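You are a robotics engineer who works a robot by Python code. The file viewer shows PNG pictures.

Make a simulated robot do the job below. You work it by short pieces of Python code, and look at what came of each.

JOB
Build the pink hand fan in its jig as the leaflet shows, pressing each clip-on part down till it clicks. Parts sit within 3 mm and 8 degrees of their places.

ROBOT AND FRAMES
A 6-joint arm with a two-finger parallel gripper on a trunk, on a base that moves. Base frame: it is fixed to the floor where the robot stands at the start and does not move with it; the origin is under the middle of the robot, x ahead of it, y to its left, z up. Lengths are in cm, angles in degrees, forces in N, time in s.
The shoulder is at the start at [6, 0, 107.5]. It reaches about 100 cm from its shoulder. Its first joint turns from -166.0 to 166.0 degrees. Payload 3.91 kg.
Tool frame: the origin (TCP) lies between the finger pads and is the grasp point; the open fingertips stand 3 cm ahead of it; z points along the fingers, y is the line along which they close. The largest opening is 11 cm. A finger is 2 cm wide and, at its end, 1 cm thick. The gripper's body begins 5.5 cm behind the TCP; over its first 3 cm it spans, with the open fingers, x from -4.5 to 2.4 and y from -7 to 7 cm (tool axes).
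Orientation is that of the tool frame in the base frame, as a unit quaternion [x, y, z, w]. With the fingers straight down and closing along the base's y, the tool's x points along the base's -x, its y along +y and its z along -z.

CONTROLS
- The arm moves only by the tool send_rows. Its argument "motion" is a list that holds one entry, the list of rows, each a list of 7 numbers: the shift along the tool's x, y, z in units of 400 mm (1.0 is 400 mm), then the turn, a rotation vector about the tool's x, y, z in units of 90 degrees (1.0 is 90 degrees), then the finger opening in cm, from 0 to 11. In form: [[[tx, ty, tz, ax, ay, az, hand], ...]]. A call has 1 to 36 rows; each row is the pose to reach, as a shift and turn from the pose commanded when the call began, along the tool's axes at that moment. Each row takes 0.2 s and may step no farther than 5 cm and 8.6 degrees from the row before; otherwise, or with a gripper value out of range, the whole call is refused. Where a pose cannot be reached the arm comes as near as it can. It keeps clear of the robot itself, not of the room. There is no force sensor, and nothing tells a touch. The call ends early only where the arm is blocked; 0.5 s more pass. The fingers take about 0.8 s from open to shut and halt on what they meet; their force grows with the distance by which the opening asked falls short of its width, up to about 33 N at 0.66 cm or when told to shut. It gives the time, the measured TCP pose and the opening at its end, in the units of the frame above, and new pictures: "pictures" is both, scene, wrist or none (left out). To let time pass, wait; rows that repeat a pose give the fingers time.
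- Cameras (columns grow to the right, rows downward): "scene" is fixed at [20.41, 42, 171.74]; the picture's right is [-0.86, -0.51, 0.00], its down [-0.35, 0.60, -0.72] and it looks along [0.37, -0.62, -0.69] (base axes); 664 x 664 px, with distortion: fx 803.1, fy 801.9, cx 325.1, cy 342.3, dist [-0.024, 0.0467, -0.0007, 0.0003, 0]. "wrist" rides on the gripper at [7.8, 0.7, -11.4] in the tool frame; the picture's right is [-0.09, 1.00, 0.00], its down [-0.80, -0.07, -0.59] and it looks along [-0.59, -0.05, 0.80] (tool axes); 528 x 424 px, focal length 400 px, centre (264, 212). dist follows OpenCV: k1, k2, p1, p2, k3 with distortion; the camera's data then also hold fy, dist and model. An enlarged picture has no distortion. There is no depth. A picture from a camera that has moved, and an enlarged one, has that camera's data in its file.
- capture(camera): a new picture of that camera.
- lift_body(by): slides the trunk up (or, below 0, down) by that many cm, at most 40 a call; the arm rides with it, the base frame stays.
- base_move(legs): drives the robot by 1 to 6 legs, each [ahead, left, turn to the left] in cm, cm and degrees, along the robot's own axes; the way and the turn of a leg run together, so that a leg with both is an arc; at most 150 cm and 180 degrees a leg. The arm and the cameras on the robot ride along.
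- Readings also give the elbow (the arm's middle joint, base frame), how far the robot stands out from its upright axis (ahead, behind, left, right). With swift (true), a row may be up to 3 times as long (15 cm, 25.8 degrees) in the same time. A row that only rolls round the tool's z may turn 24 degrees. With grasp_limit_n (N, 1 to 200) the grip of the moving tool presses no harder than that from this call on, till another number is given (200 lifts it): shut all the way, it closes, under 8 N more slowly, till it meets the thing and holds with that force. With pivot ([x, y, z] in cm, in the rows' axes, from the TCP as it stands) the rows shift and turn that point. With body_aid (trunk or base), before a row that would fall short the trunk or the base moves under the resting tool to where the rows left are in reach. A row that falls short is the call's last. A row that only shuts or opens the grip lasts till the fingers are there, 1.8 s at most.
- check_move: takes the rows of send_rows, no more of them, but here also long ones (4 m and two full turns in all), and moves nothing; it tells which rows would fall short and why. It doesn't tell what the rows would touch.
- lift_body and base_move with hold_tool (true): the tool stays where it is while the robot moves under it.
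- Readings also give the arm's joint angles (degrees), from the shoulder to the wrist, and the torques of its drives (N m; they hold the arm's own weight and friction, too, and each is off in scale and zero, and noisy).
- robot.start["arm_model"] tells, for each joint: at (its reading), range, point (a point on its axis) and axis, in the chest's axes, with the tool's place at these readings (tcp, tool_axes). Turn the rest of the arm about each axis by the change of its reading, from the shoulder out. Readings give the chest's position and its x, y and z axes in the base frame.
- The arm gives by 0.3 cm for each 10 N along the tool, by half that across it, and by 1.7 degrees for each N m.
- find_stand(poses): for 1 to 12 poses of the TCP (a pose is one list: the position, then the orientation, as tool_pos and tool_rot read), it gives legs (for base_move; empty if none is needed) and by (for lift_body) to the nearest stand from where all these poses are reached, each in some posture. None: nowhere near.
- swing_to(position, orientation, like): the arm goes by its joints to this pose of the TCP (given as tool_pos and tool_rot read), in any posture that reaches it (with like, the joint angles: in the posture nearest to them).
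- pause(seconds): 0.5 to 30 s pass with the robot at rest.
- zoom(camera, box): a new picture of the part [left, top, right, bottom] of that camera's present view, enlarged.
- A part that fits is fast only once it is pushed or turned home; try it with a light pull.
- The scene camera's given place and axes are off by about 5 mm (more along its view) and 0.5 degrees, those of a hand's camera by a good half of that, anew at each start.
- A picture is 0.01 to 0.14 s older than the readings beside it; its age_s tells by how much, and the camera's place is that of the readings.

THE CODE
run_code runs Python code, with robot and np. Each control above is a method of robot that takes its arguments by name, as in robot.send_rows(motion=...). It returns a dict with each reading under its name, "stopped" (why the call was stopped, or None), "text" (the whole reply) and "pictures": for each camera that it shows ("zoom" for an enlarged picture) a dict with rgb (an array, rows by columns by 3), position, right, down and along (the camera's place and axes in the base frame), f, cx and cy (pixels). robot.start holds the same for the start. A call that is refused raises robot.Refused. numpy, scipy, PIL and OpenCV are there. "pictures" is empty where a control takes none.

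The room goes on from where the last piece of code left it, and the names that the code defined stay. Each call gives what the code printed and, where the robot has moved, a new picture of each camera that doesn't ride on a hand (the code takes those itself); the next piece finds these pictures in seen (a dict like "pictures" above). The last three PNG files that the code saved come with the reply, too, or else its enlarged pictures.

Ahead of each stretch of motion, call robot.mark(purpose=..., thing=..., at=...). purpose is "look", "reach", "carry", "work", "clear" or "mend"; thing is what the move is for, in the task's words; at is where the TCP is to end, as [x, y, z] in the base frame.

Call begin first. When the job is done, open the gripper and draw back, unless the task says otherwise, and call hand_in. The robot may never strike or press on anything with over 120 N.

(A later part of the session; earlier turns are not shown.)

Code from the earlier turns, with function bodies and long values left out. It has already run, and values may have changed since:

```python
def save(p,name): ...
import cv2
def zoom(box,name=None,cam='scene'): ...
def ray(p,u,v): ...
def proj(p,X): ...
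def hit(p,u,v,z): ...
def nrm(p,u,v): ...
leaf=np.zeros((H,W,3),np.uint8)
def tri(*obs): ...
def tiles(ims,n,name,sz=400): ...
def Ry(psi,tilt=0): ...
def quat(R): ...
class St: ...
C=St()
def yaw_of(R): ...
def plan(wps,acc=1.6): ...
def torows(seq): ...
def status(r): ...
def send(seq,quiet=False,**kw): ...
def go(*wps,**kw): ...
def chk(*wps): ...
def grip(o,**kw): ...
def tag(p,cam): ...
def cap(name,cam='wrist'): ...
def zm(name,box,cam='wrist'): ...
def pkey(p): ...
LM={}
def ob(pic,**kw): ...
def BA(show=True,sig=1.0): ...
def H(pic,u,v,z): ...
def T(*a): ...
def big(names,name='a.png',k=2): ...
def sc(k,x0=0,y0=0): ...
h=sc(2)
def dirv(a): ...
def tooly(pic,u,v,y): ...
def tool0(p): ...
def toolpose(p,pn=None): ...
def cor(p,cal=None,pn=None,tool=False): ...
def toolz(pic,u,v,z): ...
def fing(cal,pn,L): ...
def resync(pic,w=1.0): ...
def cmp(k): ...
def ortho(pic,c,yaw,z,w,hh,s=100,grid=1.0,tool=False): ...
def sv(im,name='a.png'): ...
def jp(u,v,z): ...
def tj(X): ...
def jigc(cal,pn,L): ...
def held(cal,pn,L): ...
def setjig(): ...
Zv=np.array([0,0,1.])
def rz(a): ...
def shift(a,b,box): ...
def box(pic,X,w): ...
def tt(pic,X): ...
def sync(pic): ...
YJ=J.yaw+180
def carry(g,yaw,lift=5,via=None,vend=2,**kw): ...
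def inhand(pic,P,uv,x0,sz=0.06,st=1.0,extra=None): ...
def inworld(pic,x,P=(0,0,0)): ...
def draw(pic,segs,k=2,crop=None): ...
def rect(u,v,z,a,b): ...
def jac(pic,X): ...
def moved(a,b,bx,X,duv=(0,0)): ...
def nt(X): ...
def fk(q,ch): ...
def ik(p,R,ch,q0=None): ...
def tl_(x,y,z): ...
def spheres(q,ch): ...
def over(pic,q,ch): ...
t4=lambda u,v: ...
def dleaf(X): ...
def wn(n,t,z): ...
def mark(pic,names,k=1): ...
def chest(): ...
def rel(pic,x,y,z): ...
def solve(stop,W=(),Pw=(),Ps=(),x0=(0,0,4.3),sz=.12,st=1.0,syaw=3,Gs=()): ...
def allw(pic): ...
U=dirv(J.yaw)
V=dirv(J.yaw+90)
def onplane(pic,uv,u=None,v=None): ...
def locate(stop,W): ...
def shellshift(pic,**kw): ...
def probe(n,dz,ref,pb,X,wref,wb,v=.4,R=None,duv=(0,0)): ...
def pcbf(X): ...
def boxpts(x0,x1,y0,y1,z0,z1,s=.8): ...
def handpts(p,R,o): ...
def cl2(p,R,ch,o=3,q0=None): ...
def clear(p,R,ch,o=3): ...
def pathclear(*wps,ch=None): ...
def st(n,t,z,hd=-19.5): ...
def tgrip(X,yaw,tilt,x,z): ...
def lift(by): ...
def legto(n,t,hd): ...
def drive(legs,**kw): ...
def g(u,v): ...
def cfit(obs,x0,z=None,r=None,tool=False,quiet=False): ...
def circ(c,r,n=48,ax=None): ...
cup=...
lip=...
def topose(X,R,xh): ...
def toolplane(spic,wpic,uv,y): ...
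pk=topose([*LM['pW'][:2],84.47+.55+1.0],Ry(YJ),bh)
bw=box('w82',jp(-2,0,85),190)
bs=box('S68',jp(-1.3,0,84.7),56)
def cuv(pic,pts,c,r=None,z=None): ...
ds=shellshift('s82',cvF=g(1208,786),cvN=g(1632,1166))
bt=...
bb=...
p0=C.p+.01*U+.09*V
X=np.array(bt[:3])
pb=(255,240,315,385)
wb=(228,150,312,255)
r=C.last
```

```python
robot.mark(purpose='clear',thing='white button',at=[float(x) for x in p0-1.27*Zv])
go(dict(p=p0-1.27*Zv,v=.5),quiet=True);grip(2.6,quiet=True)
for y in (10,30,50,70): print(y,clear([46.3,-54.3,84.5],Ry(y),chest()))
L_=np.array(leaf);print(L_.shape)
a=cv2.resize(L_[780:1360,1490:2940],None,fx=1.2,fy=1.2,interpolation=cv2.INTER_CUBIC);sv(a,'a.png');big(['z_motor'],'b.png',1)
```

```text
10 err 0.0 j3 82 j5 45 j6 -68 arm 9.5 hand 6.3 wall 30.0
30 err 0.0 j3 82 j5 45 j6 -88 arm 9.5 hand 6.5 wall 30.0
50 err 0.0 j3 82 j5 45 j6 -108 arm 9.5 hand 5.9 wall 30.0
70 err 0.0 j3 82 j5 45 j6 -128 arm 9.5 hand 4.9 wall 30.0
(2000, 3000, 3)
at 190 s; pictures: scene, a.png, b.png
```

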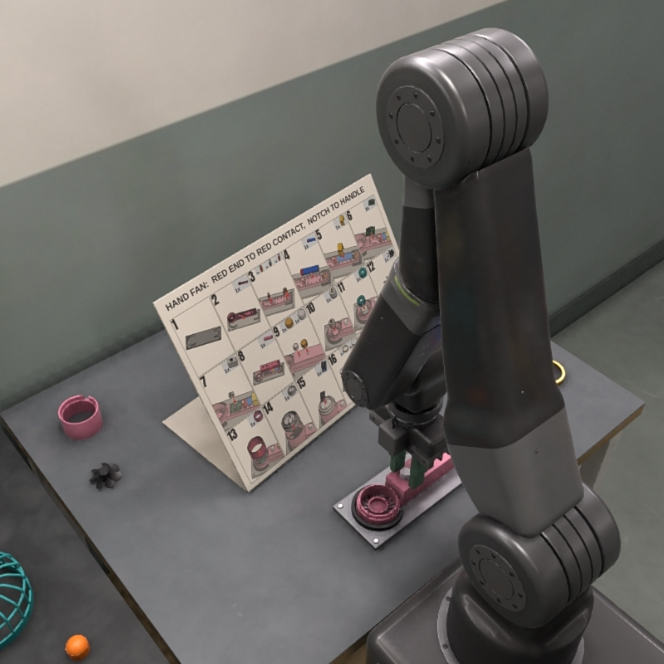

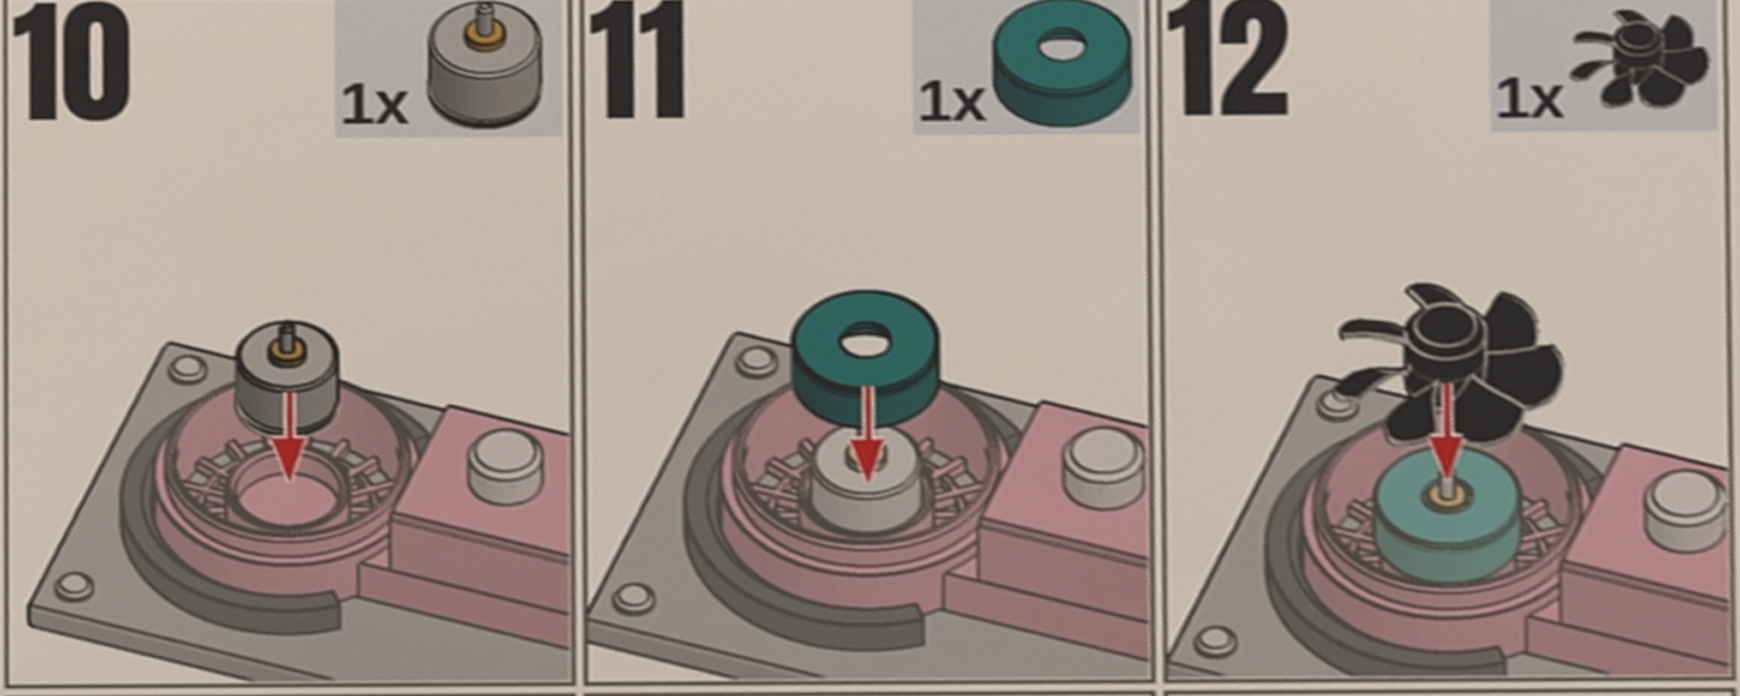

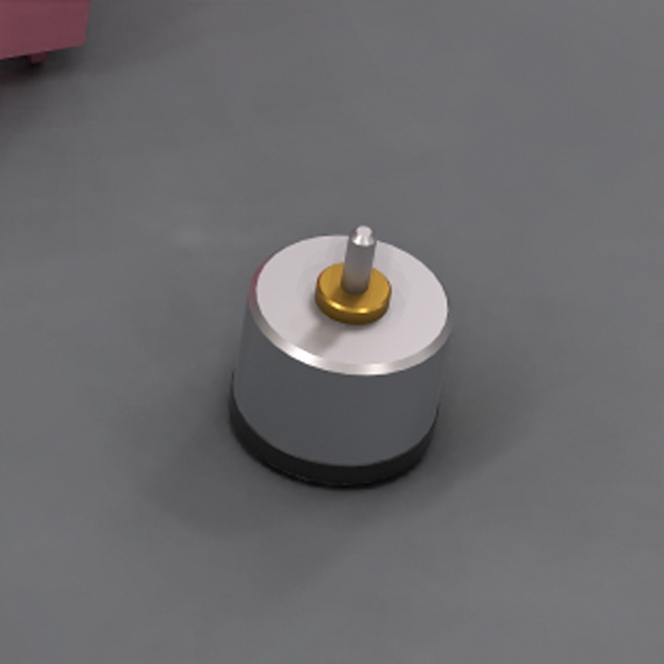

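```python
mb=cfit([('z_motor',[(230,410),(250,455),(330,486),(400,471),(436,425)])],[46.3,-54.3,79.82,1.05],z=79.82)
for z in (81.3,81.4,81.5,81.6): print(z,np.round(H('z_motor',352,301,z)[:2]-mb[:2],2))
for z in (82.4,82.5,82.6,82.7): print(z,np.round(H('z_motor',364,230,z)[:2]-mb[:2],2))
gm=np.array([mb[0],mb[1],83.85])
robot.mark(purpose='reach',thing='motor',at=[float(x) for x in gm])
wps=[dict(p=C.p+3.5*Zv,r=2.5),dict(p=gm+5*Zv+np.array([0,6,0]),yaw=45,o=3.4,r=5),dict(p=gm+3*Zv)]
pathclear(*wps);go(*wps)
cap('w85');zm('w85a',box('w85',gm-2.5*Zv,110));zm('s85',box('S68',jp(-3,0,83.5),100),'scene')
big(['w85','w85a','s85'],'a.png',1)
```

```text
circle [ 46.004 -54.039  79.82    1.109] [28.67 13.21 79.82] res [-0.02, 0.03, 0.0, -0.04, 0.02]
81.3 [ 0.06 -0.24]
81.4 [ 0.03 -0.13]
81.5 [ 0.01 -0.03]
81.6 [-0.02  0.08]
82.4 [ 0.05 -0.17]
82.5 [ 0.03 -0.07]
82.6 [-0.    0.04]
82.7 [-0.03  0.15]
rows 11 ikerr 0.00 arm 10.9@10 hand 6.2@8 wall 30.3 qmin [   2.   23.   83.   -0.   22. -103.] qmax [ 38.  49. 130.  -0.  48. -91.]
t 193.4 pos [45.88, -53.85, 86.83] err [-0.12  0.19 -0.02] yaw 45.03 roterr [ 0.26 -0.02  0.03] open 3.39 stop None 
  j [38.6, 49.3, 0.0, 82.8, 0.1, 48.1, -103.4] tq [0.97, -16.6, 0.57, -3.77, -0.6, -0.07, -0.01] trunk [18.0, -3.89, 103.35]
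at 193 s; pictures: scene, a.png
```

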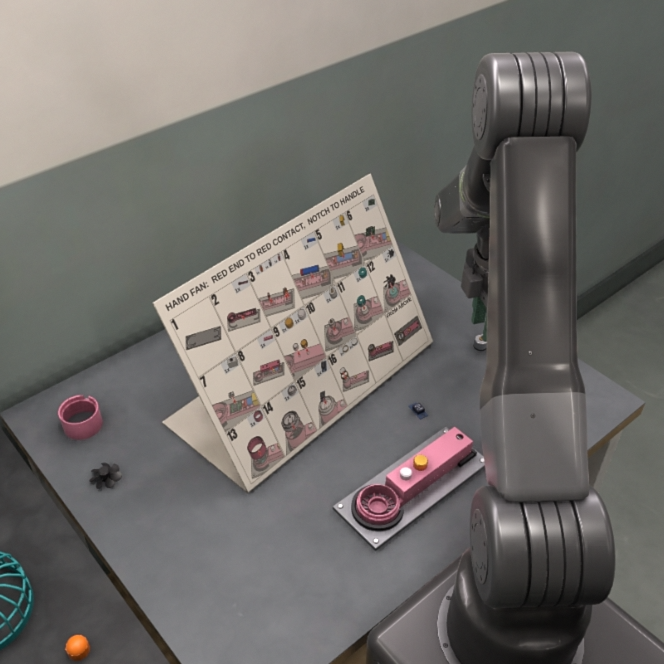

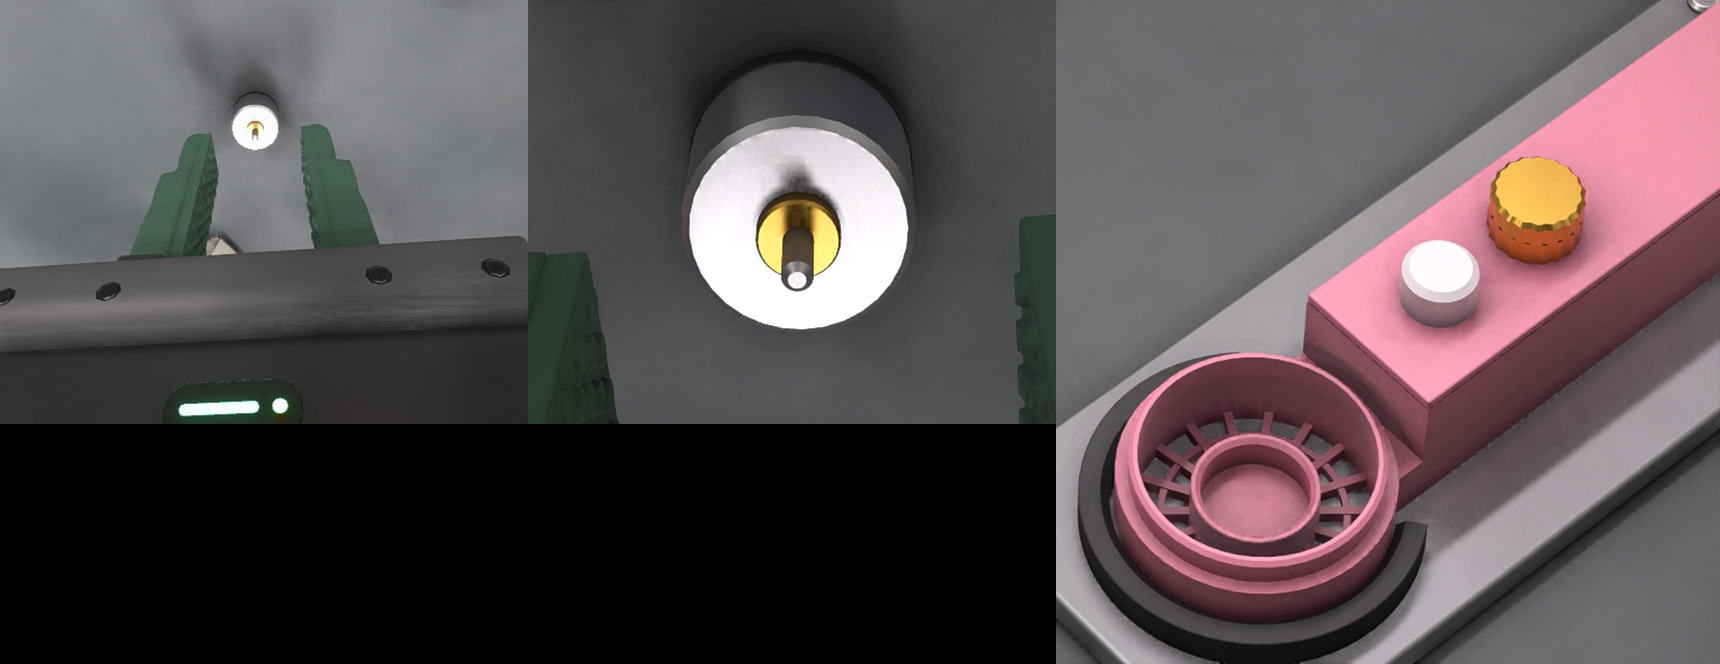

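```python
print(T('w85a',(269,280),'z_motor',(364,230)),T('w85a',(271,227),'z_motor',(352,301)))
mt=cfit([('w85a',[(162,230),(380,226),(271,127),(272,329)])],[46,-54,81.52,1],z=81.52)
ms=cfit([('w85a',[(155,224),(387,220),(271,115)])],[46,-54,81.44,1],z=81.44)
for z in (79.75,79.85,79.95): print(z,np.linalg.norm(H('w85a',272,50,z)[:2]-mt[:2]))
ds=shellshift('s85',cvF=(1310-1056,297),cvN=(1428-1056,398))
tp,tR=toolpose('w85');xm=tt('w85',np.r_[mt[:2],81.55]);print(xm)
go(dict(p=C.p+tR@(xm-np.array([0,0,2.58+1.2])),r=.8,v=2),dict(p=C.p+tR@(xm-np.array([0,0,2.58])),v=1),quiet=True)
grip(1.3)
cap('w86');zm('w86a',box('w86',mt[:3],130))
big(['w86a'],'a.png',2)
```

```text
(array([ 45.99, -53.98,  82.61]), [0.0, 0.0]) (array([ 45.98, -53.99,  81.56]), [0.01, 0.01])
circle [ 46.016 -53.953  81.52    1.027] [28.59 13.19 81.52] res [-0.0, -0.0, 0.0, 0.0]
circle [ 46.006 -53.963  81.44    1.095] [28.6  13.18 81.44] res [0.0, 0.0, -0.0]
79.75 1.0947400515218102
79.85 1.1305708998429986
79.95 1.1664155943477608
shell shift [ 0.073 -0.011] [[-0.08, 0.0], [0.01, -0.13]]
[-0.117 -0.152  5.307]
t 195.4 pos [46.28, -54.04, 84.13] err [0.09 0.01 0.01] yaw 45.03 roterr [-0.02 -0.26  0.03] open 2.07 stop None 
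  j [38.5, 52.2, 0.0, 83.0, 0.2, 44.6, -103.2] tq [1.45, -16.38, 0.88, -3.52, -0.56, 0.05, -0.12] trunk [18.0, -3.89, 103.35]
at 195 s; pictures: scene, a.png
```

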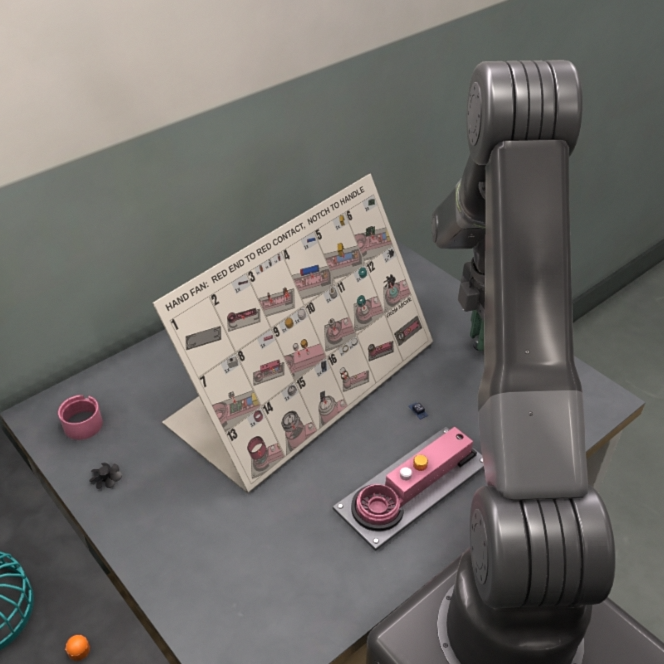

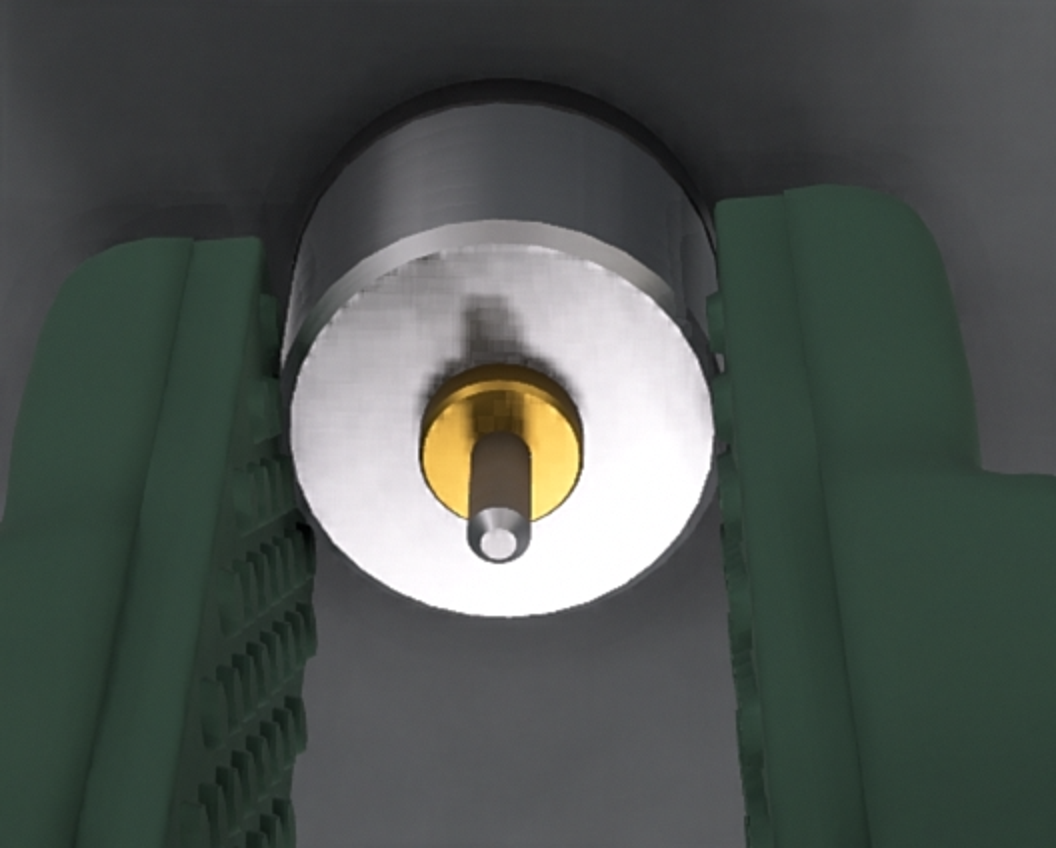

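```python
mh=toolz('w86a',*h(502,430),2.58);print(mh,toolz('w86a',*h(498,543),2.58-1.05))
RC=LM['cup']+ds;HM=1.73
pk=topose([*RC[:2],81.73+.4+HM],Ry(YJ),mh)
robot.mark(purpose='carry',thing='motor',at=[float(x) for x in pk-1.15*Zv])
wps=[dict(p=[*C.p[:2],90.5],r=4),dict(p=[*pk[:2],91.3],yaw=YJ,r=2.5),dict(p=pk,v=2)]
pathclear(*wps);go(*wps)
cap('w87');bw=box('w87',RC+1.5*Zv,210);bs=box('S68',RC+1.5*Zv,66);zm('w87a',bw);zm('s87',bs,'scene')
big(['w87a','s87'],'a.png',2)
```

```text
[ 2.00e-02 -2.00e-03  2.58e+00] [ 0.007 -0.009  1.53 ]
rows 14 ikerr 0.00 arm 9.9@0 hand 6.3@0 wall 30.2 qmin [ -10.   21.   83.   -0.   17. -103.] qmax [ 38.  51. 132.  -0.  50. -79.]
t 199.2 pos [45.63, -16.08, 86.62] err [-0.14  0.16  0.18] yaw 69.89 roterr [0.03 0.16 0.11] open 2.07 stop None 
  j [-9.9, 30.8, 0.0, 132.1, -0.1, 17.4, -79.5] tq [0.81, -7.85, 0.18, -0.28, -0.3, 0.05, 0.04] trunk [18.09, -3.66, 103.49]
at 199 s; pictures: scene
```

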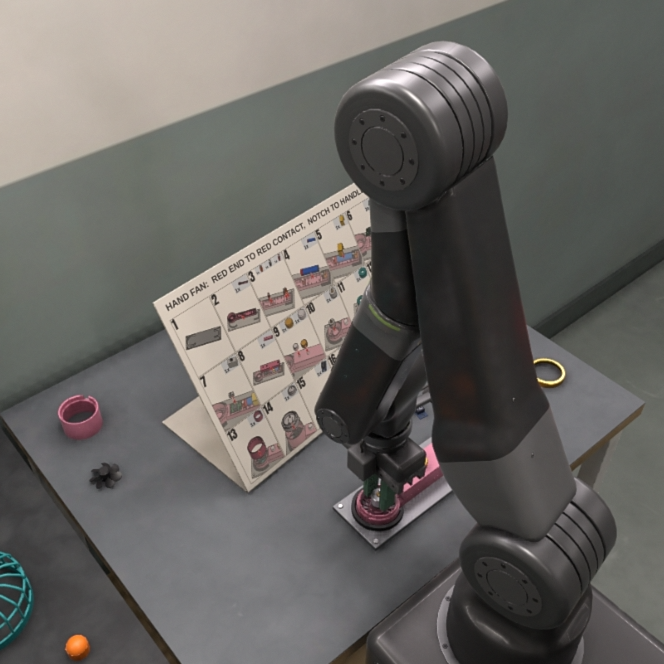

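View /workdir/runs/start0/a.png

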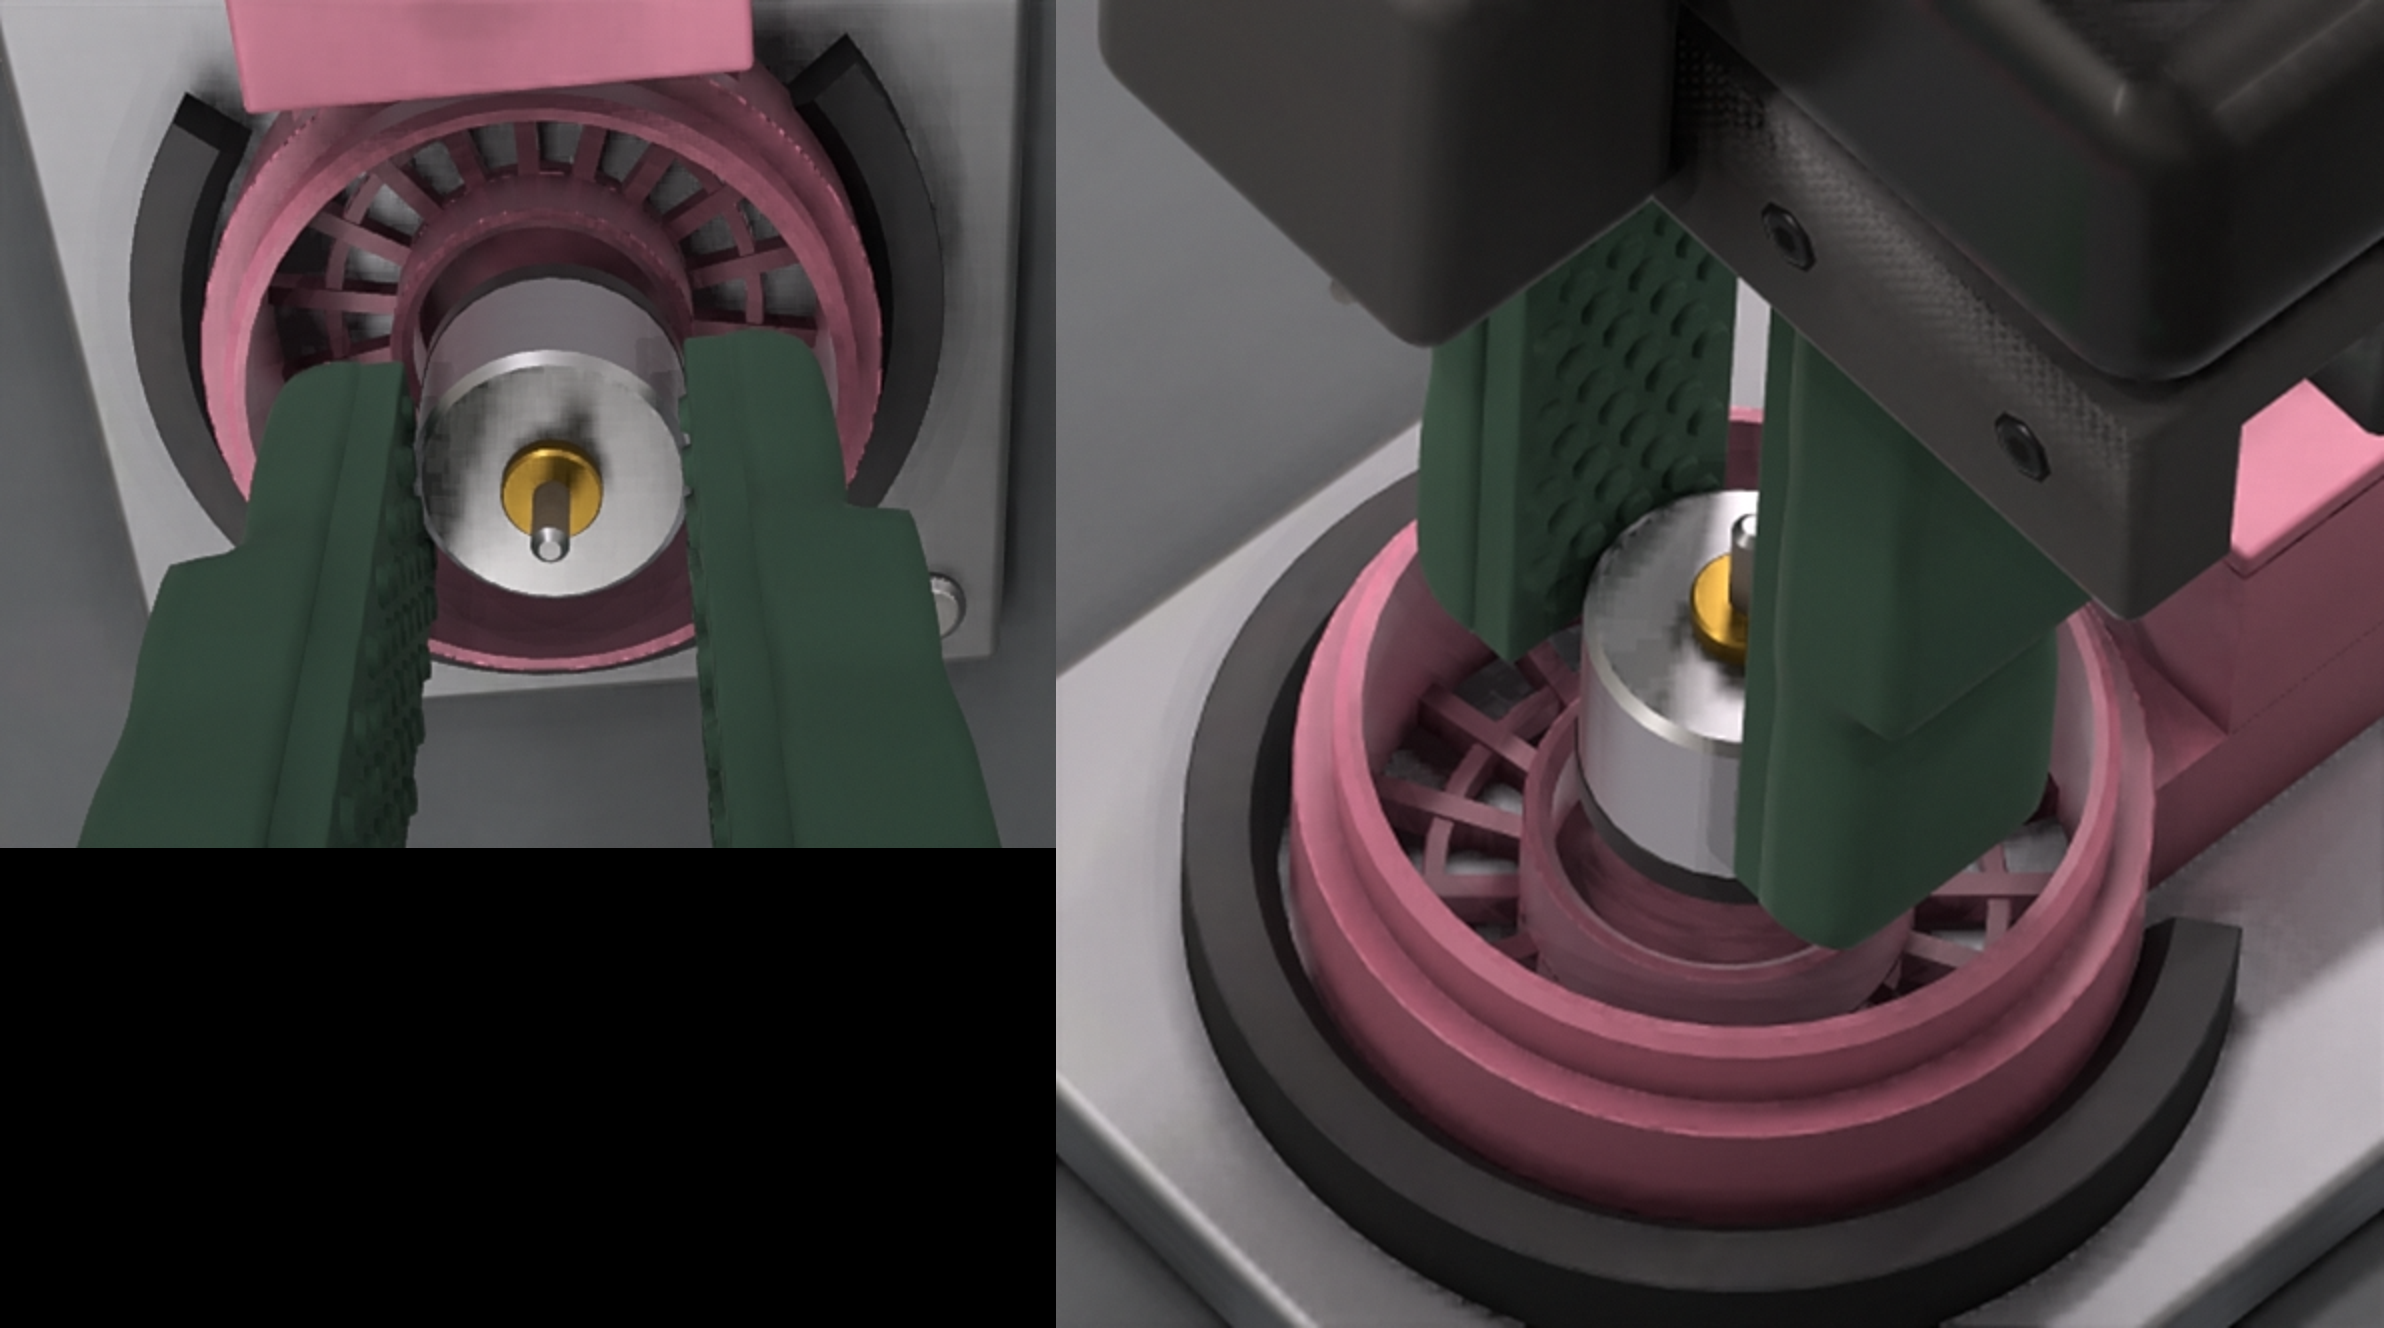

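```python
LM['lip']=np.array(lip[:3])
lp=cfit([('s87',[g(*p) for p in [(1361,715),(1730,1026),(2096,720),(1745,421),(1500,945),(1980,925)]])],lip,z=lip[2],r=lip[3])
ds=np.r_[lp[:2]-lip[:2],0];print(ds@U,ds@V)
locate('w87',[('w87a',LM['cvF']+ds,h(246,110)),('w87a',LM['cvN']+ds,h(752,68)),('w87a',LM['lip']+ds,cuv('w87a',[h(246,360),h(530,121),h(545,660),h(300,228),h(765,205),h(438,650)],lip,lip[3]))])
Xt,e=T('w87a',h(550,550),'s87',g(1750,523));print('tip',tj(Xt),e,tt('w87',Xt))
mt=cfit([('w87a',[h(*p) for p in [(422,483),(683,478),(550,366),(553,597)]]),('s87',[g(*p) for p in [(1596,620),(1630,690),(1735,740),(1690,496)]])],[*RC[:2],84,1.03])
mb=cfit([('w87a',[h(*p) for p in [(550,264),(490,278),(612,276)]]),('s87',[g(*p) for p in [(1578,800),(1630,868),(1700,897),(1750,902)]])],[*RC[:2],82.3,1.1],r=1.1)
print(tt('w87',mt[:3]),tt('w87',mb[:3]))
```

```text
circle [ 45.75  -16.225  82.848   2.452] [-6.750e+00 -2.000e-02  8.285e+01] res [0.0, 0.02, 0.02, -0.03, -0.03, -0.14]
0.04708332505934361 -0.02878645934805859
pose corr [ 0.04 -0.02 -0.07  0.   -0.01  0.01] res [0.8, 0.0, -0.9, -0.0, -0.1, -0.2]
tip [-6.75 -0.12 85.09] [0.01, 0.01] [ 0.057 -0.013  1.436]
circle [ 45.637 -16.188  84.111   1.015] [-6.75 -0.14 84.11] res [0.0, -0.0, -0.0, 0.0, -0.0, -0.0, 0.0, -0.0]
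circle [ 45.655 -16.195  82.382   1.1  ] [-6.75 -0.12 82.38] res [-0.0, -0.0, 0.01, 0.0, 0.01, -0.01, -0.0]
[0.062 0.008 2.415] [ 0.06  -0.016  4.144]
at 199 s; pictures: none, as the robot has not moved
```

```python
p0=C.p+.0*U+.105*V;X=np.array(mt[:3]);pb=(262,300,335,430);wb=(235,200,320,295)
robot.mark(purpose='work',thing='motor',at=[float(x) for x in p0-1.4*Zv])
go(dict(p=p0-.35*Zv,v=.5,r=.15),dict(p=p0-1.3*Zv,v=.4),quiet=True)
zm('s88',bs,'scene');zm('w88',bw);r=C.last
print(moved('s87','s88',(270,270,340,380),X,(0,.105)),shift('w87a','w88',wb),r['tool_pos'],r['joint torques'])
print('ring',shift('s87','s88',(110,380,260,560)))
big(['w88','s88'],'a.png',1)
```

```text
dz -1.16 side -0.01 q 0.98 [-0.03 -0.04  0.99] [45.94, -16.19, 85.21] [-0.07, -8.55, -0.31, 0.56, -0.24, 0.06, 0.1]
ring [ 2.42 -3.45  0.86]
at 200 s; pictures: scene, a.png
```

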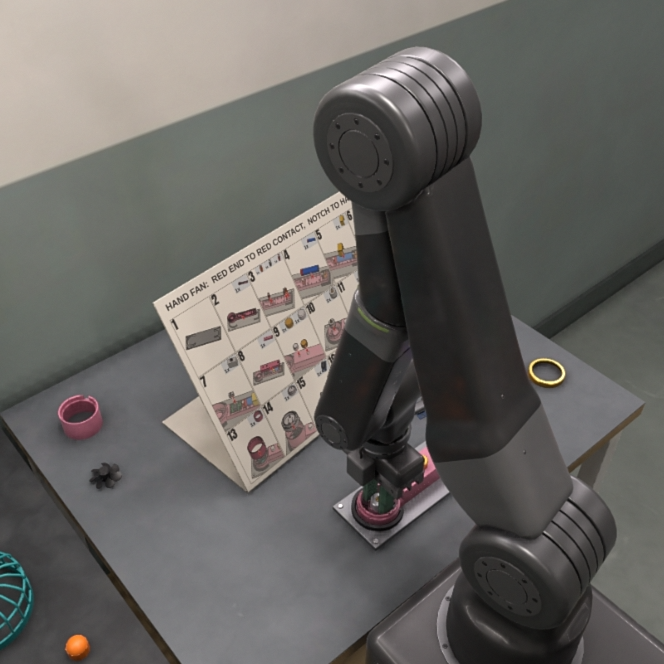

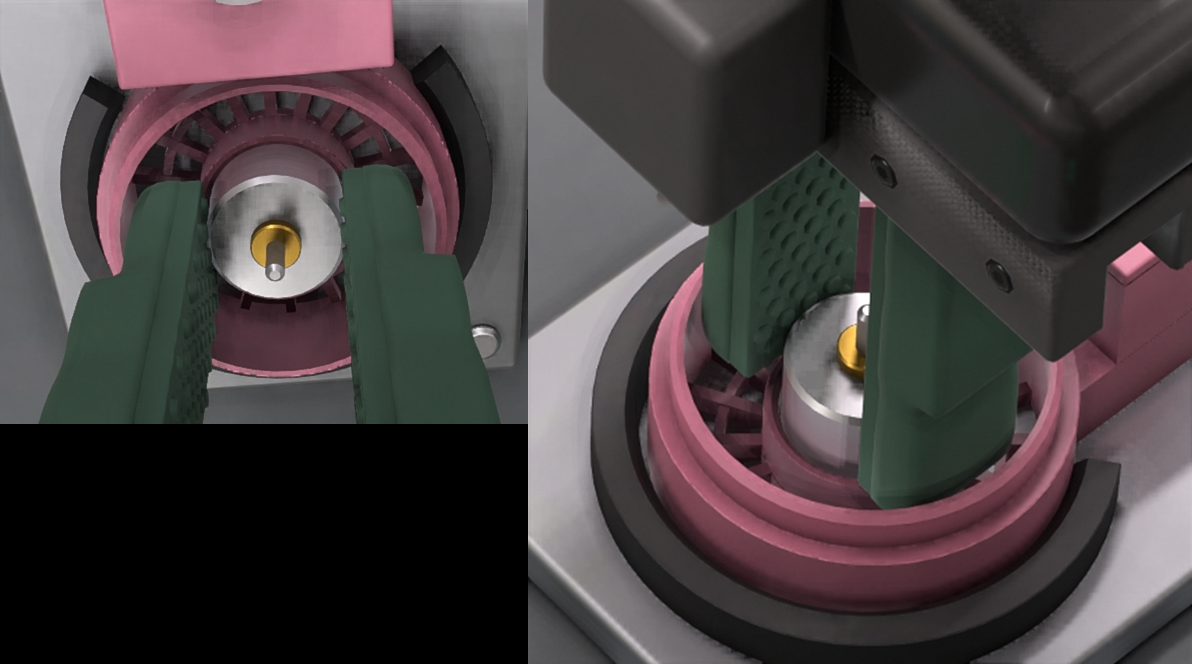

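```python
pb=(262,320,335,420)
probe('89',-2.0,'s88',pb,X-1.25*Zv,'w87a',wb)
print('ring',shift('s88','s89',(110,380,260,560)))
locate('w89',[('w89',LM['cvF']+ds,(120,88)),('w89',LM['cvN']+ds,(393,66))]) if 0 else None
big(['w89','s89'],'a.png',1)
```

```text
cmd -2.00 dz -0.16 side -0.05 q 0.98 in hand [-0.09  3.76  0.98] z 84.93 tq -6.81 1.39 None
ring [-0.54  0.51  0.98]
at 201 s; pictures: scene, a.png
```

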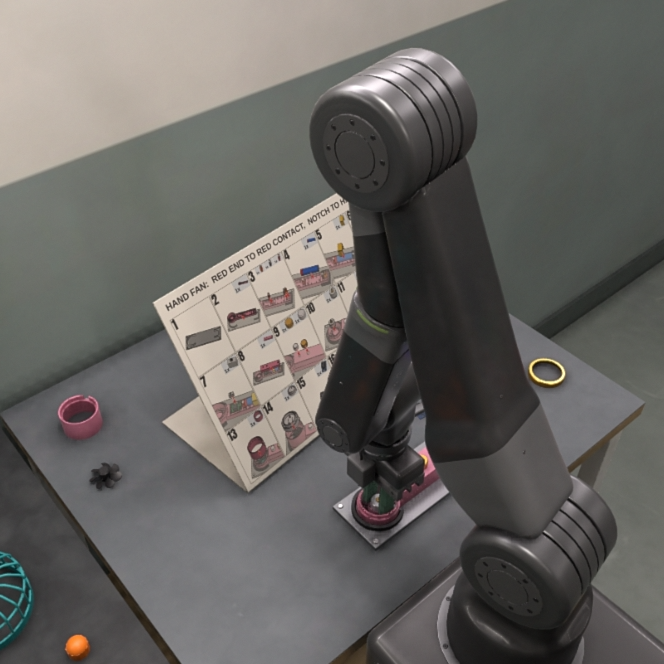

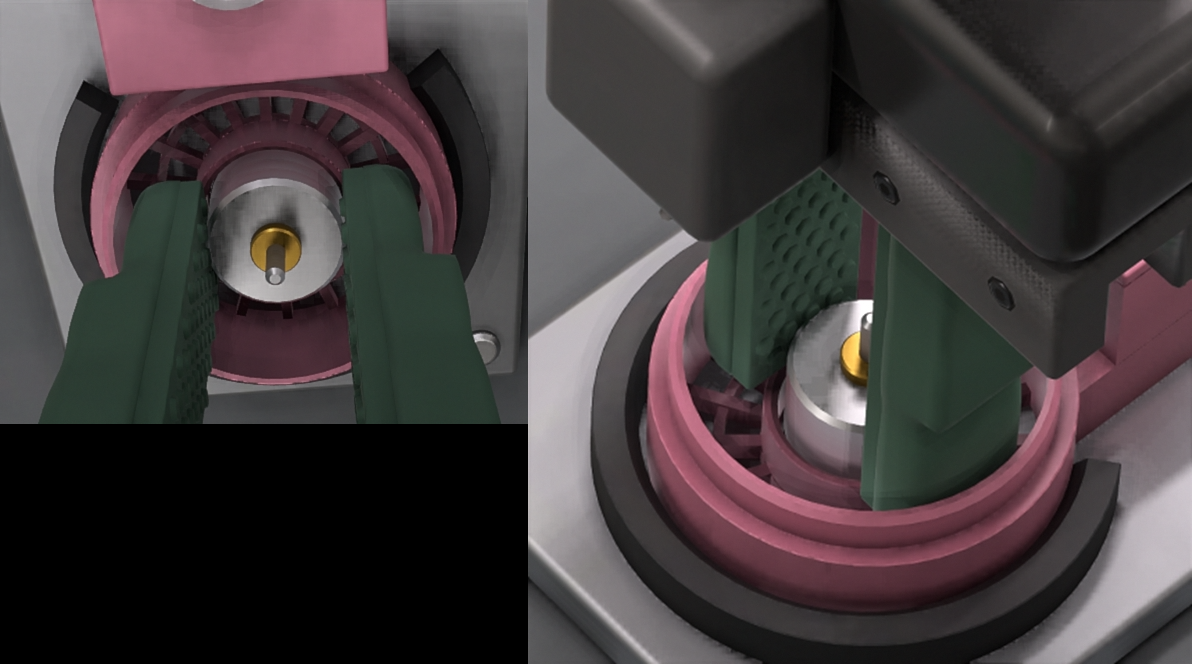

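```python
probe('90',-1.35,'s89',pb,X-1.4*Zv,'w89',wb)
print('ring',moved('s89','s90',(150,400,260,540),LM['lip']))
big(['w90','s90'],'a.png',1)
```

```text
cmd -1.35 dz 0.09 side -0.00 q 0.99 in hand [0.03 0.08 1.  ] z 85.11 tq -8.66 0.65 None
ring dz 0.01 side -0.01 q 0.99
at 202 s; pictures: scene, a.png
```

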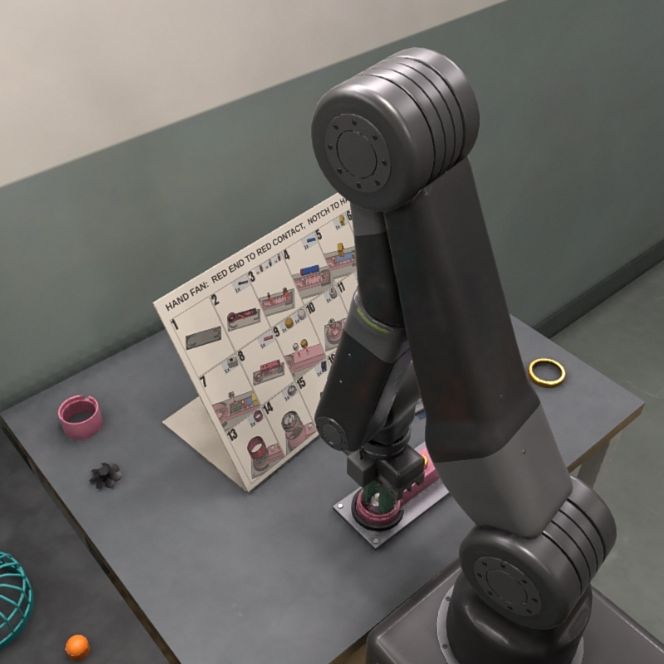

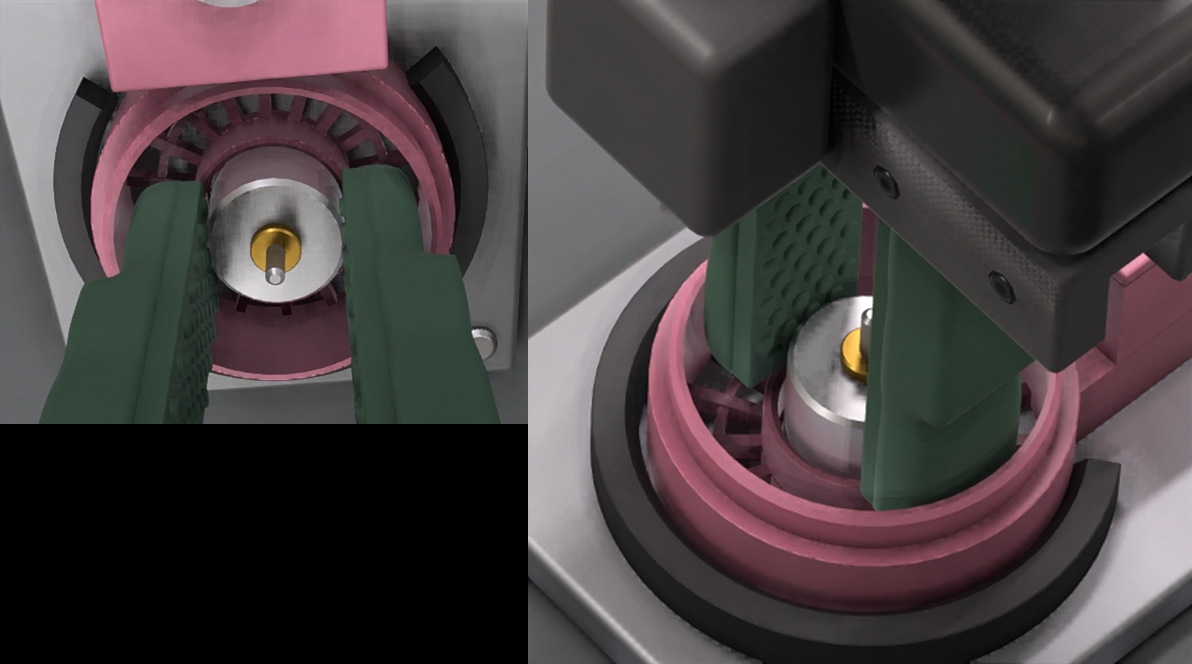

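```python
robot.mark(purpose='clear',thing='motor',at=[float(x) for x in p0+3*Zv])
go(dict(p=p0-1.47*Zv,v=.5),quiet=True);grip(2.42)
zm('s91',bs,'scene');zm('w91',bw)
print(moved('s89','s91',(262,320,330,420),X-1.4*Zv),'ring',moved('s89','s91',(150,400,260,540),LM['lip']))
big(['w91','s91'],'a.png',1)
```

```text
t 203.6 pos [45.83, -16.22, 85.05] err [-0.04  0.05  0.08] yaw 69.80 roterr [0.03 0.16 0.02] open 2.35 stop None 
  j [-9.6, 34.5, 0.0, 132.1, 0.1, 13.6, -79.8] tq [-0.19, -9.21, 0.14, 0.46, -0.21, -0.06, 0.05] trunk [18.09, -3.67, 103.49]
dz 0.01 side 0.01 q 0.89 ring dz -0.02 side 0.00 q 0.99
at 204 s; pictures: scene, a.png
```

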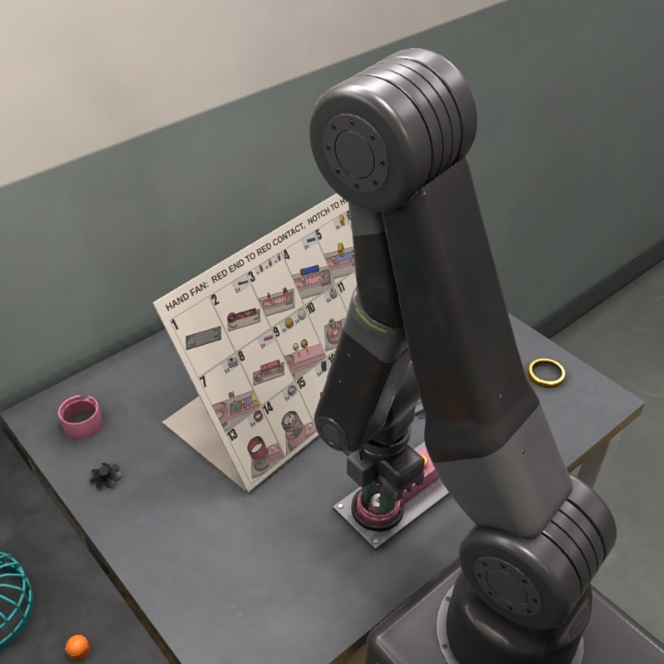

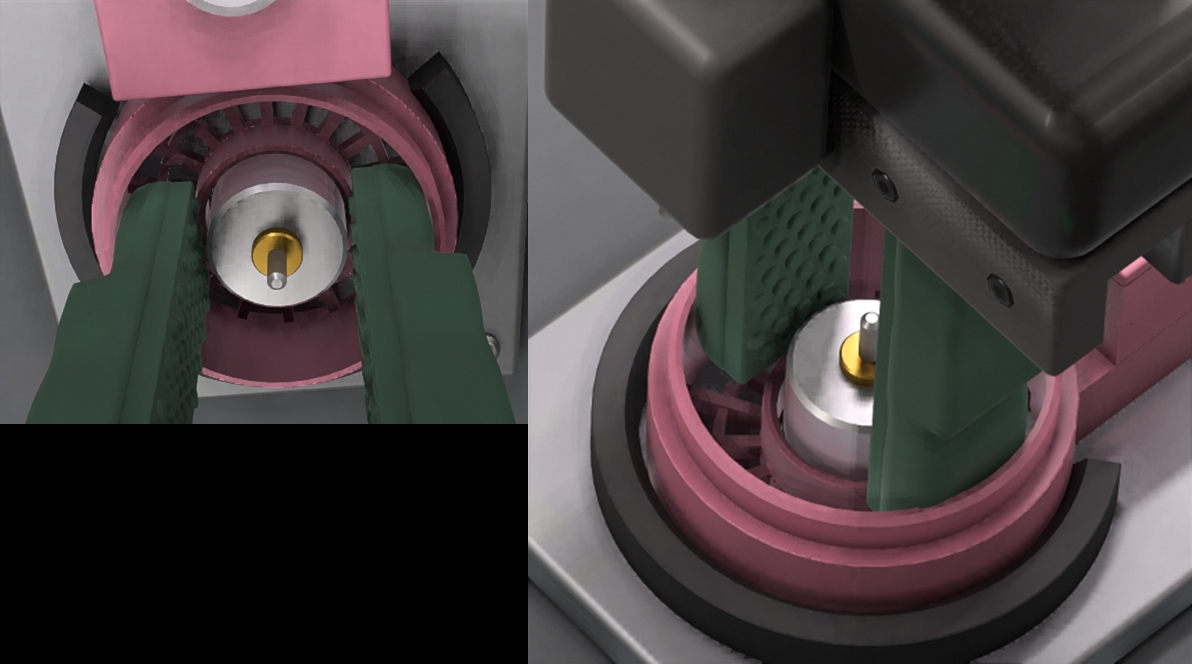

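```python
r=robot.capture(camera='wrist');print(r['text'][:300])
zm('w91z',box('w87',RC+1.1*Zv,200));big(['w91z'],'a.png',2)
for t_x in C.log[-60:]:
    pass
import re
print([re.search(r'opening: ([\d.]+)',t).group(1) for t in C.log[-24:]])
```

```text
taken
['2.7', '2.7', '1.87', '1.92', '1.89', '1.89', '2.89', '2.89', '2.89', '1.5', '1.51', '1.5', '1.49', '1.5', '2.6', '3.39', '3.39', '2.07', '2.07', '2.07', '2.06', '2.02', '2.02', '2.35']
at 204 s; pictures: a.png
```

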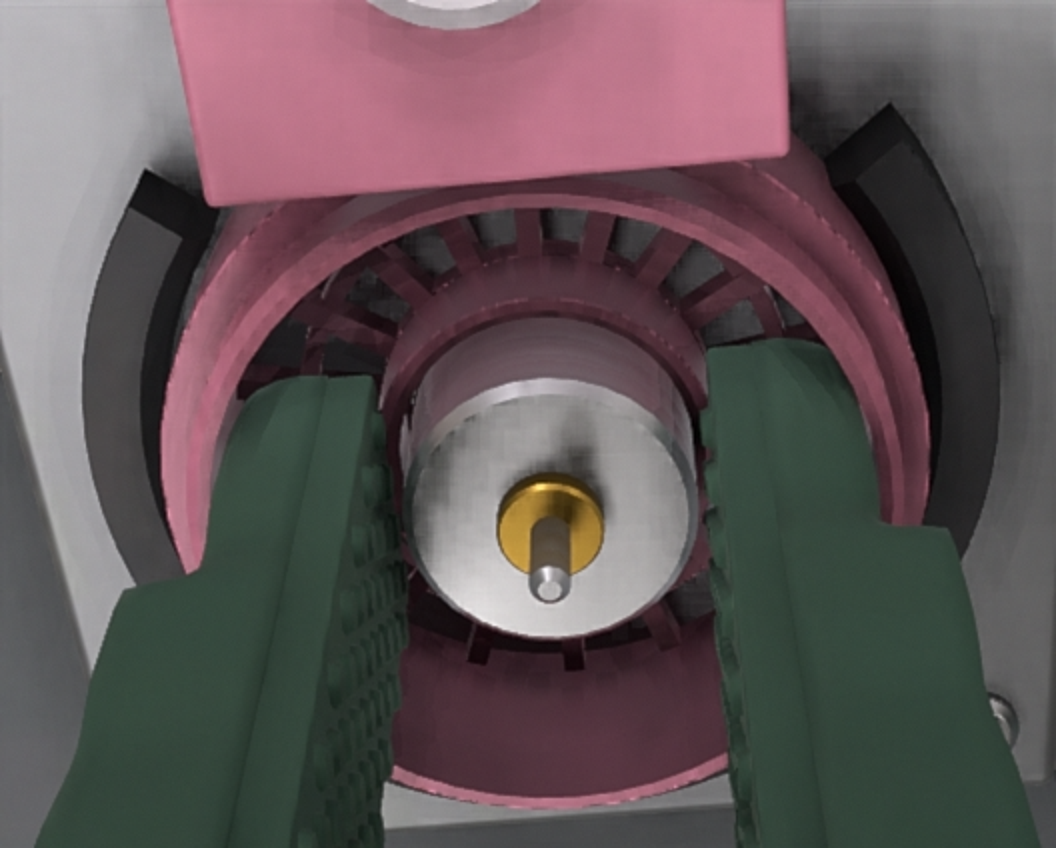

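```python
grip(2.26)
zm('s92',bs,'scene');print(moved('s91','s92',(262,320,330,420),X-1.4*Zv),'ring',moved('s91','s92',(150,400,260,540),LM['lip']))
zm('w92z',box('w87',RC+1.1*Zv,200));big(['w92z'],'a.png',1)
```

```text
t 204.0 pos [45.84, -16.19, 85.04] err [-0.03  0.08  0.07] yaw 69.80 roterr [0.03 0.16 0.02] open 2.35 stop None 
  j [-9.7, 34.5, 0.0, 132.2, 0.0, 13.6, -79.7] tq [0.19, -8.77, 0.27, 0.64, -0.29, -0.03, 0.03] trunk [18.09, -3.66, 103.49]
dz -0.00 side 0.00 q 1.00 ring dz 0.00 side 0.00 q 1.00
at 204 s; pictures: scene, a.png
```

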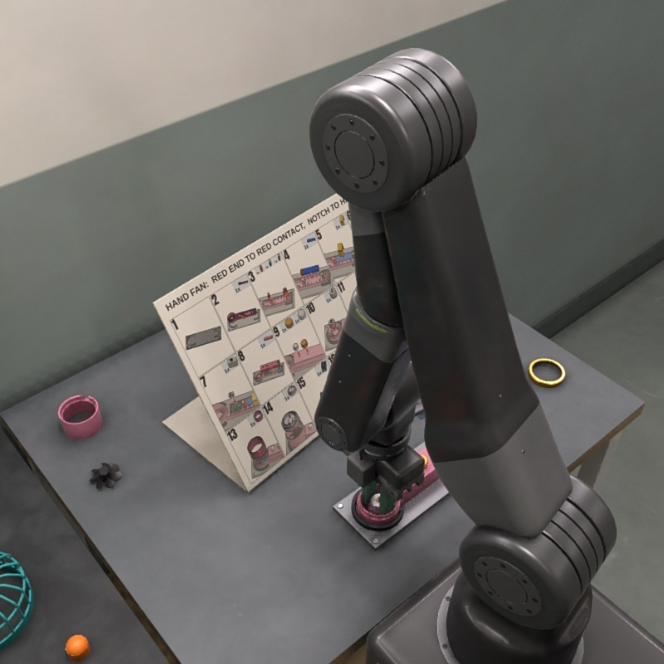

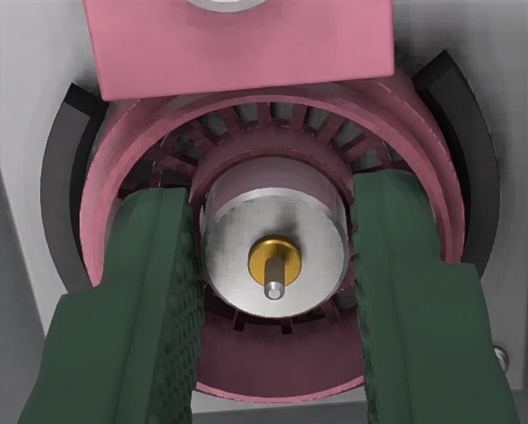

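```python
go(dict(p=C.p+.4*Zv,v=.2))
zm('s93',bs,'scene');print(moved('s91','s93',(262,320,330,420),X-1.4*Zv),'ring',moved('s91','s93',(150,400,260,540),LM['lip']))
zm('w93z',box('w87',RC+1.1*Zv,200));big(['w93z','s93'],'a.png',1)
```

```text
t 205.0 pos [45.81, -16.1, 85.48] err [-0.06  0.17  0.11] yaw 69.80 roterr [0.06 0.32 0.02] open 2.35 stop None 
  j [-9.6, 33.5, 0.0, 132.1, 0.0, 14.6, -79.7] tq [1.33, -8.93, 0.86, -0.07, -0.16, 0.12, -0.02] trunk [18.09, -3.66, 103.49]
dz -0.04 side 0.02 q 0.99 ring dz -0.04 side 0.02 q 0.99
at 205 s; pictures: scene, a.png
```

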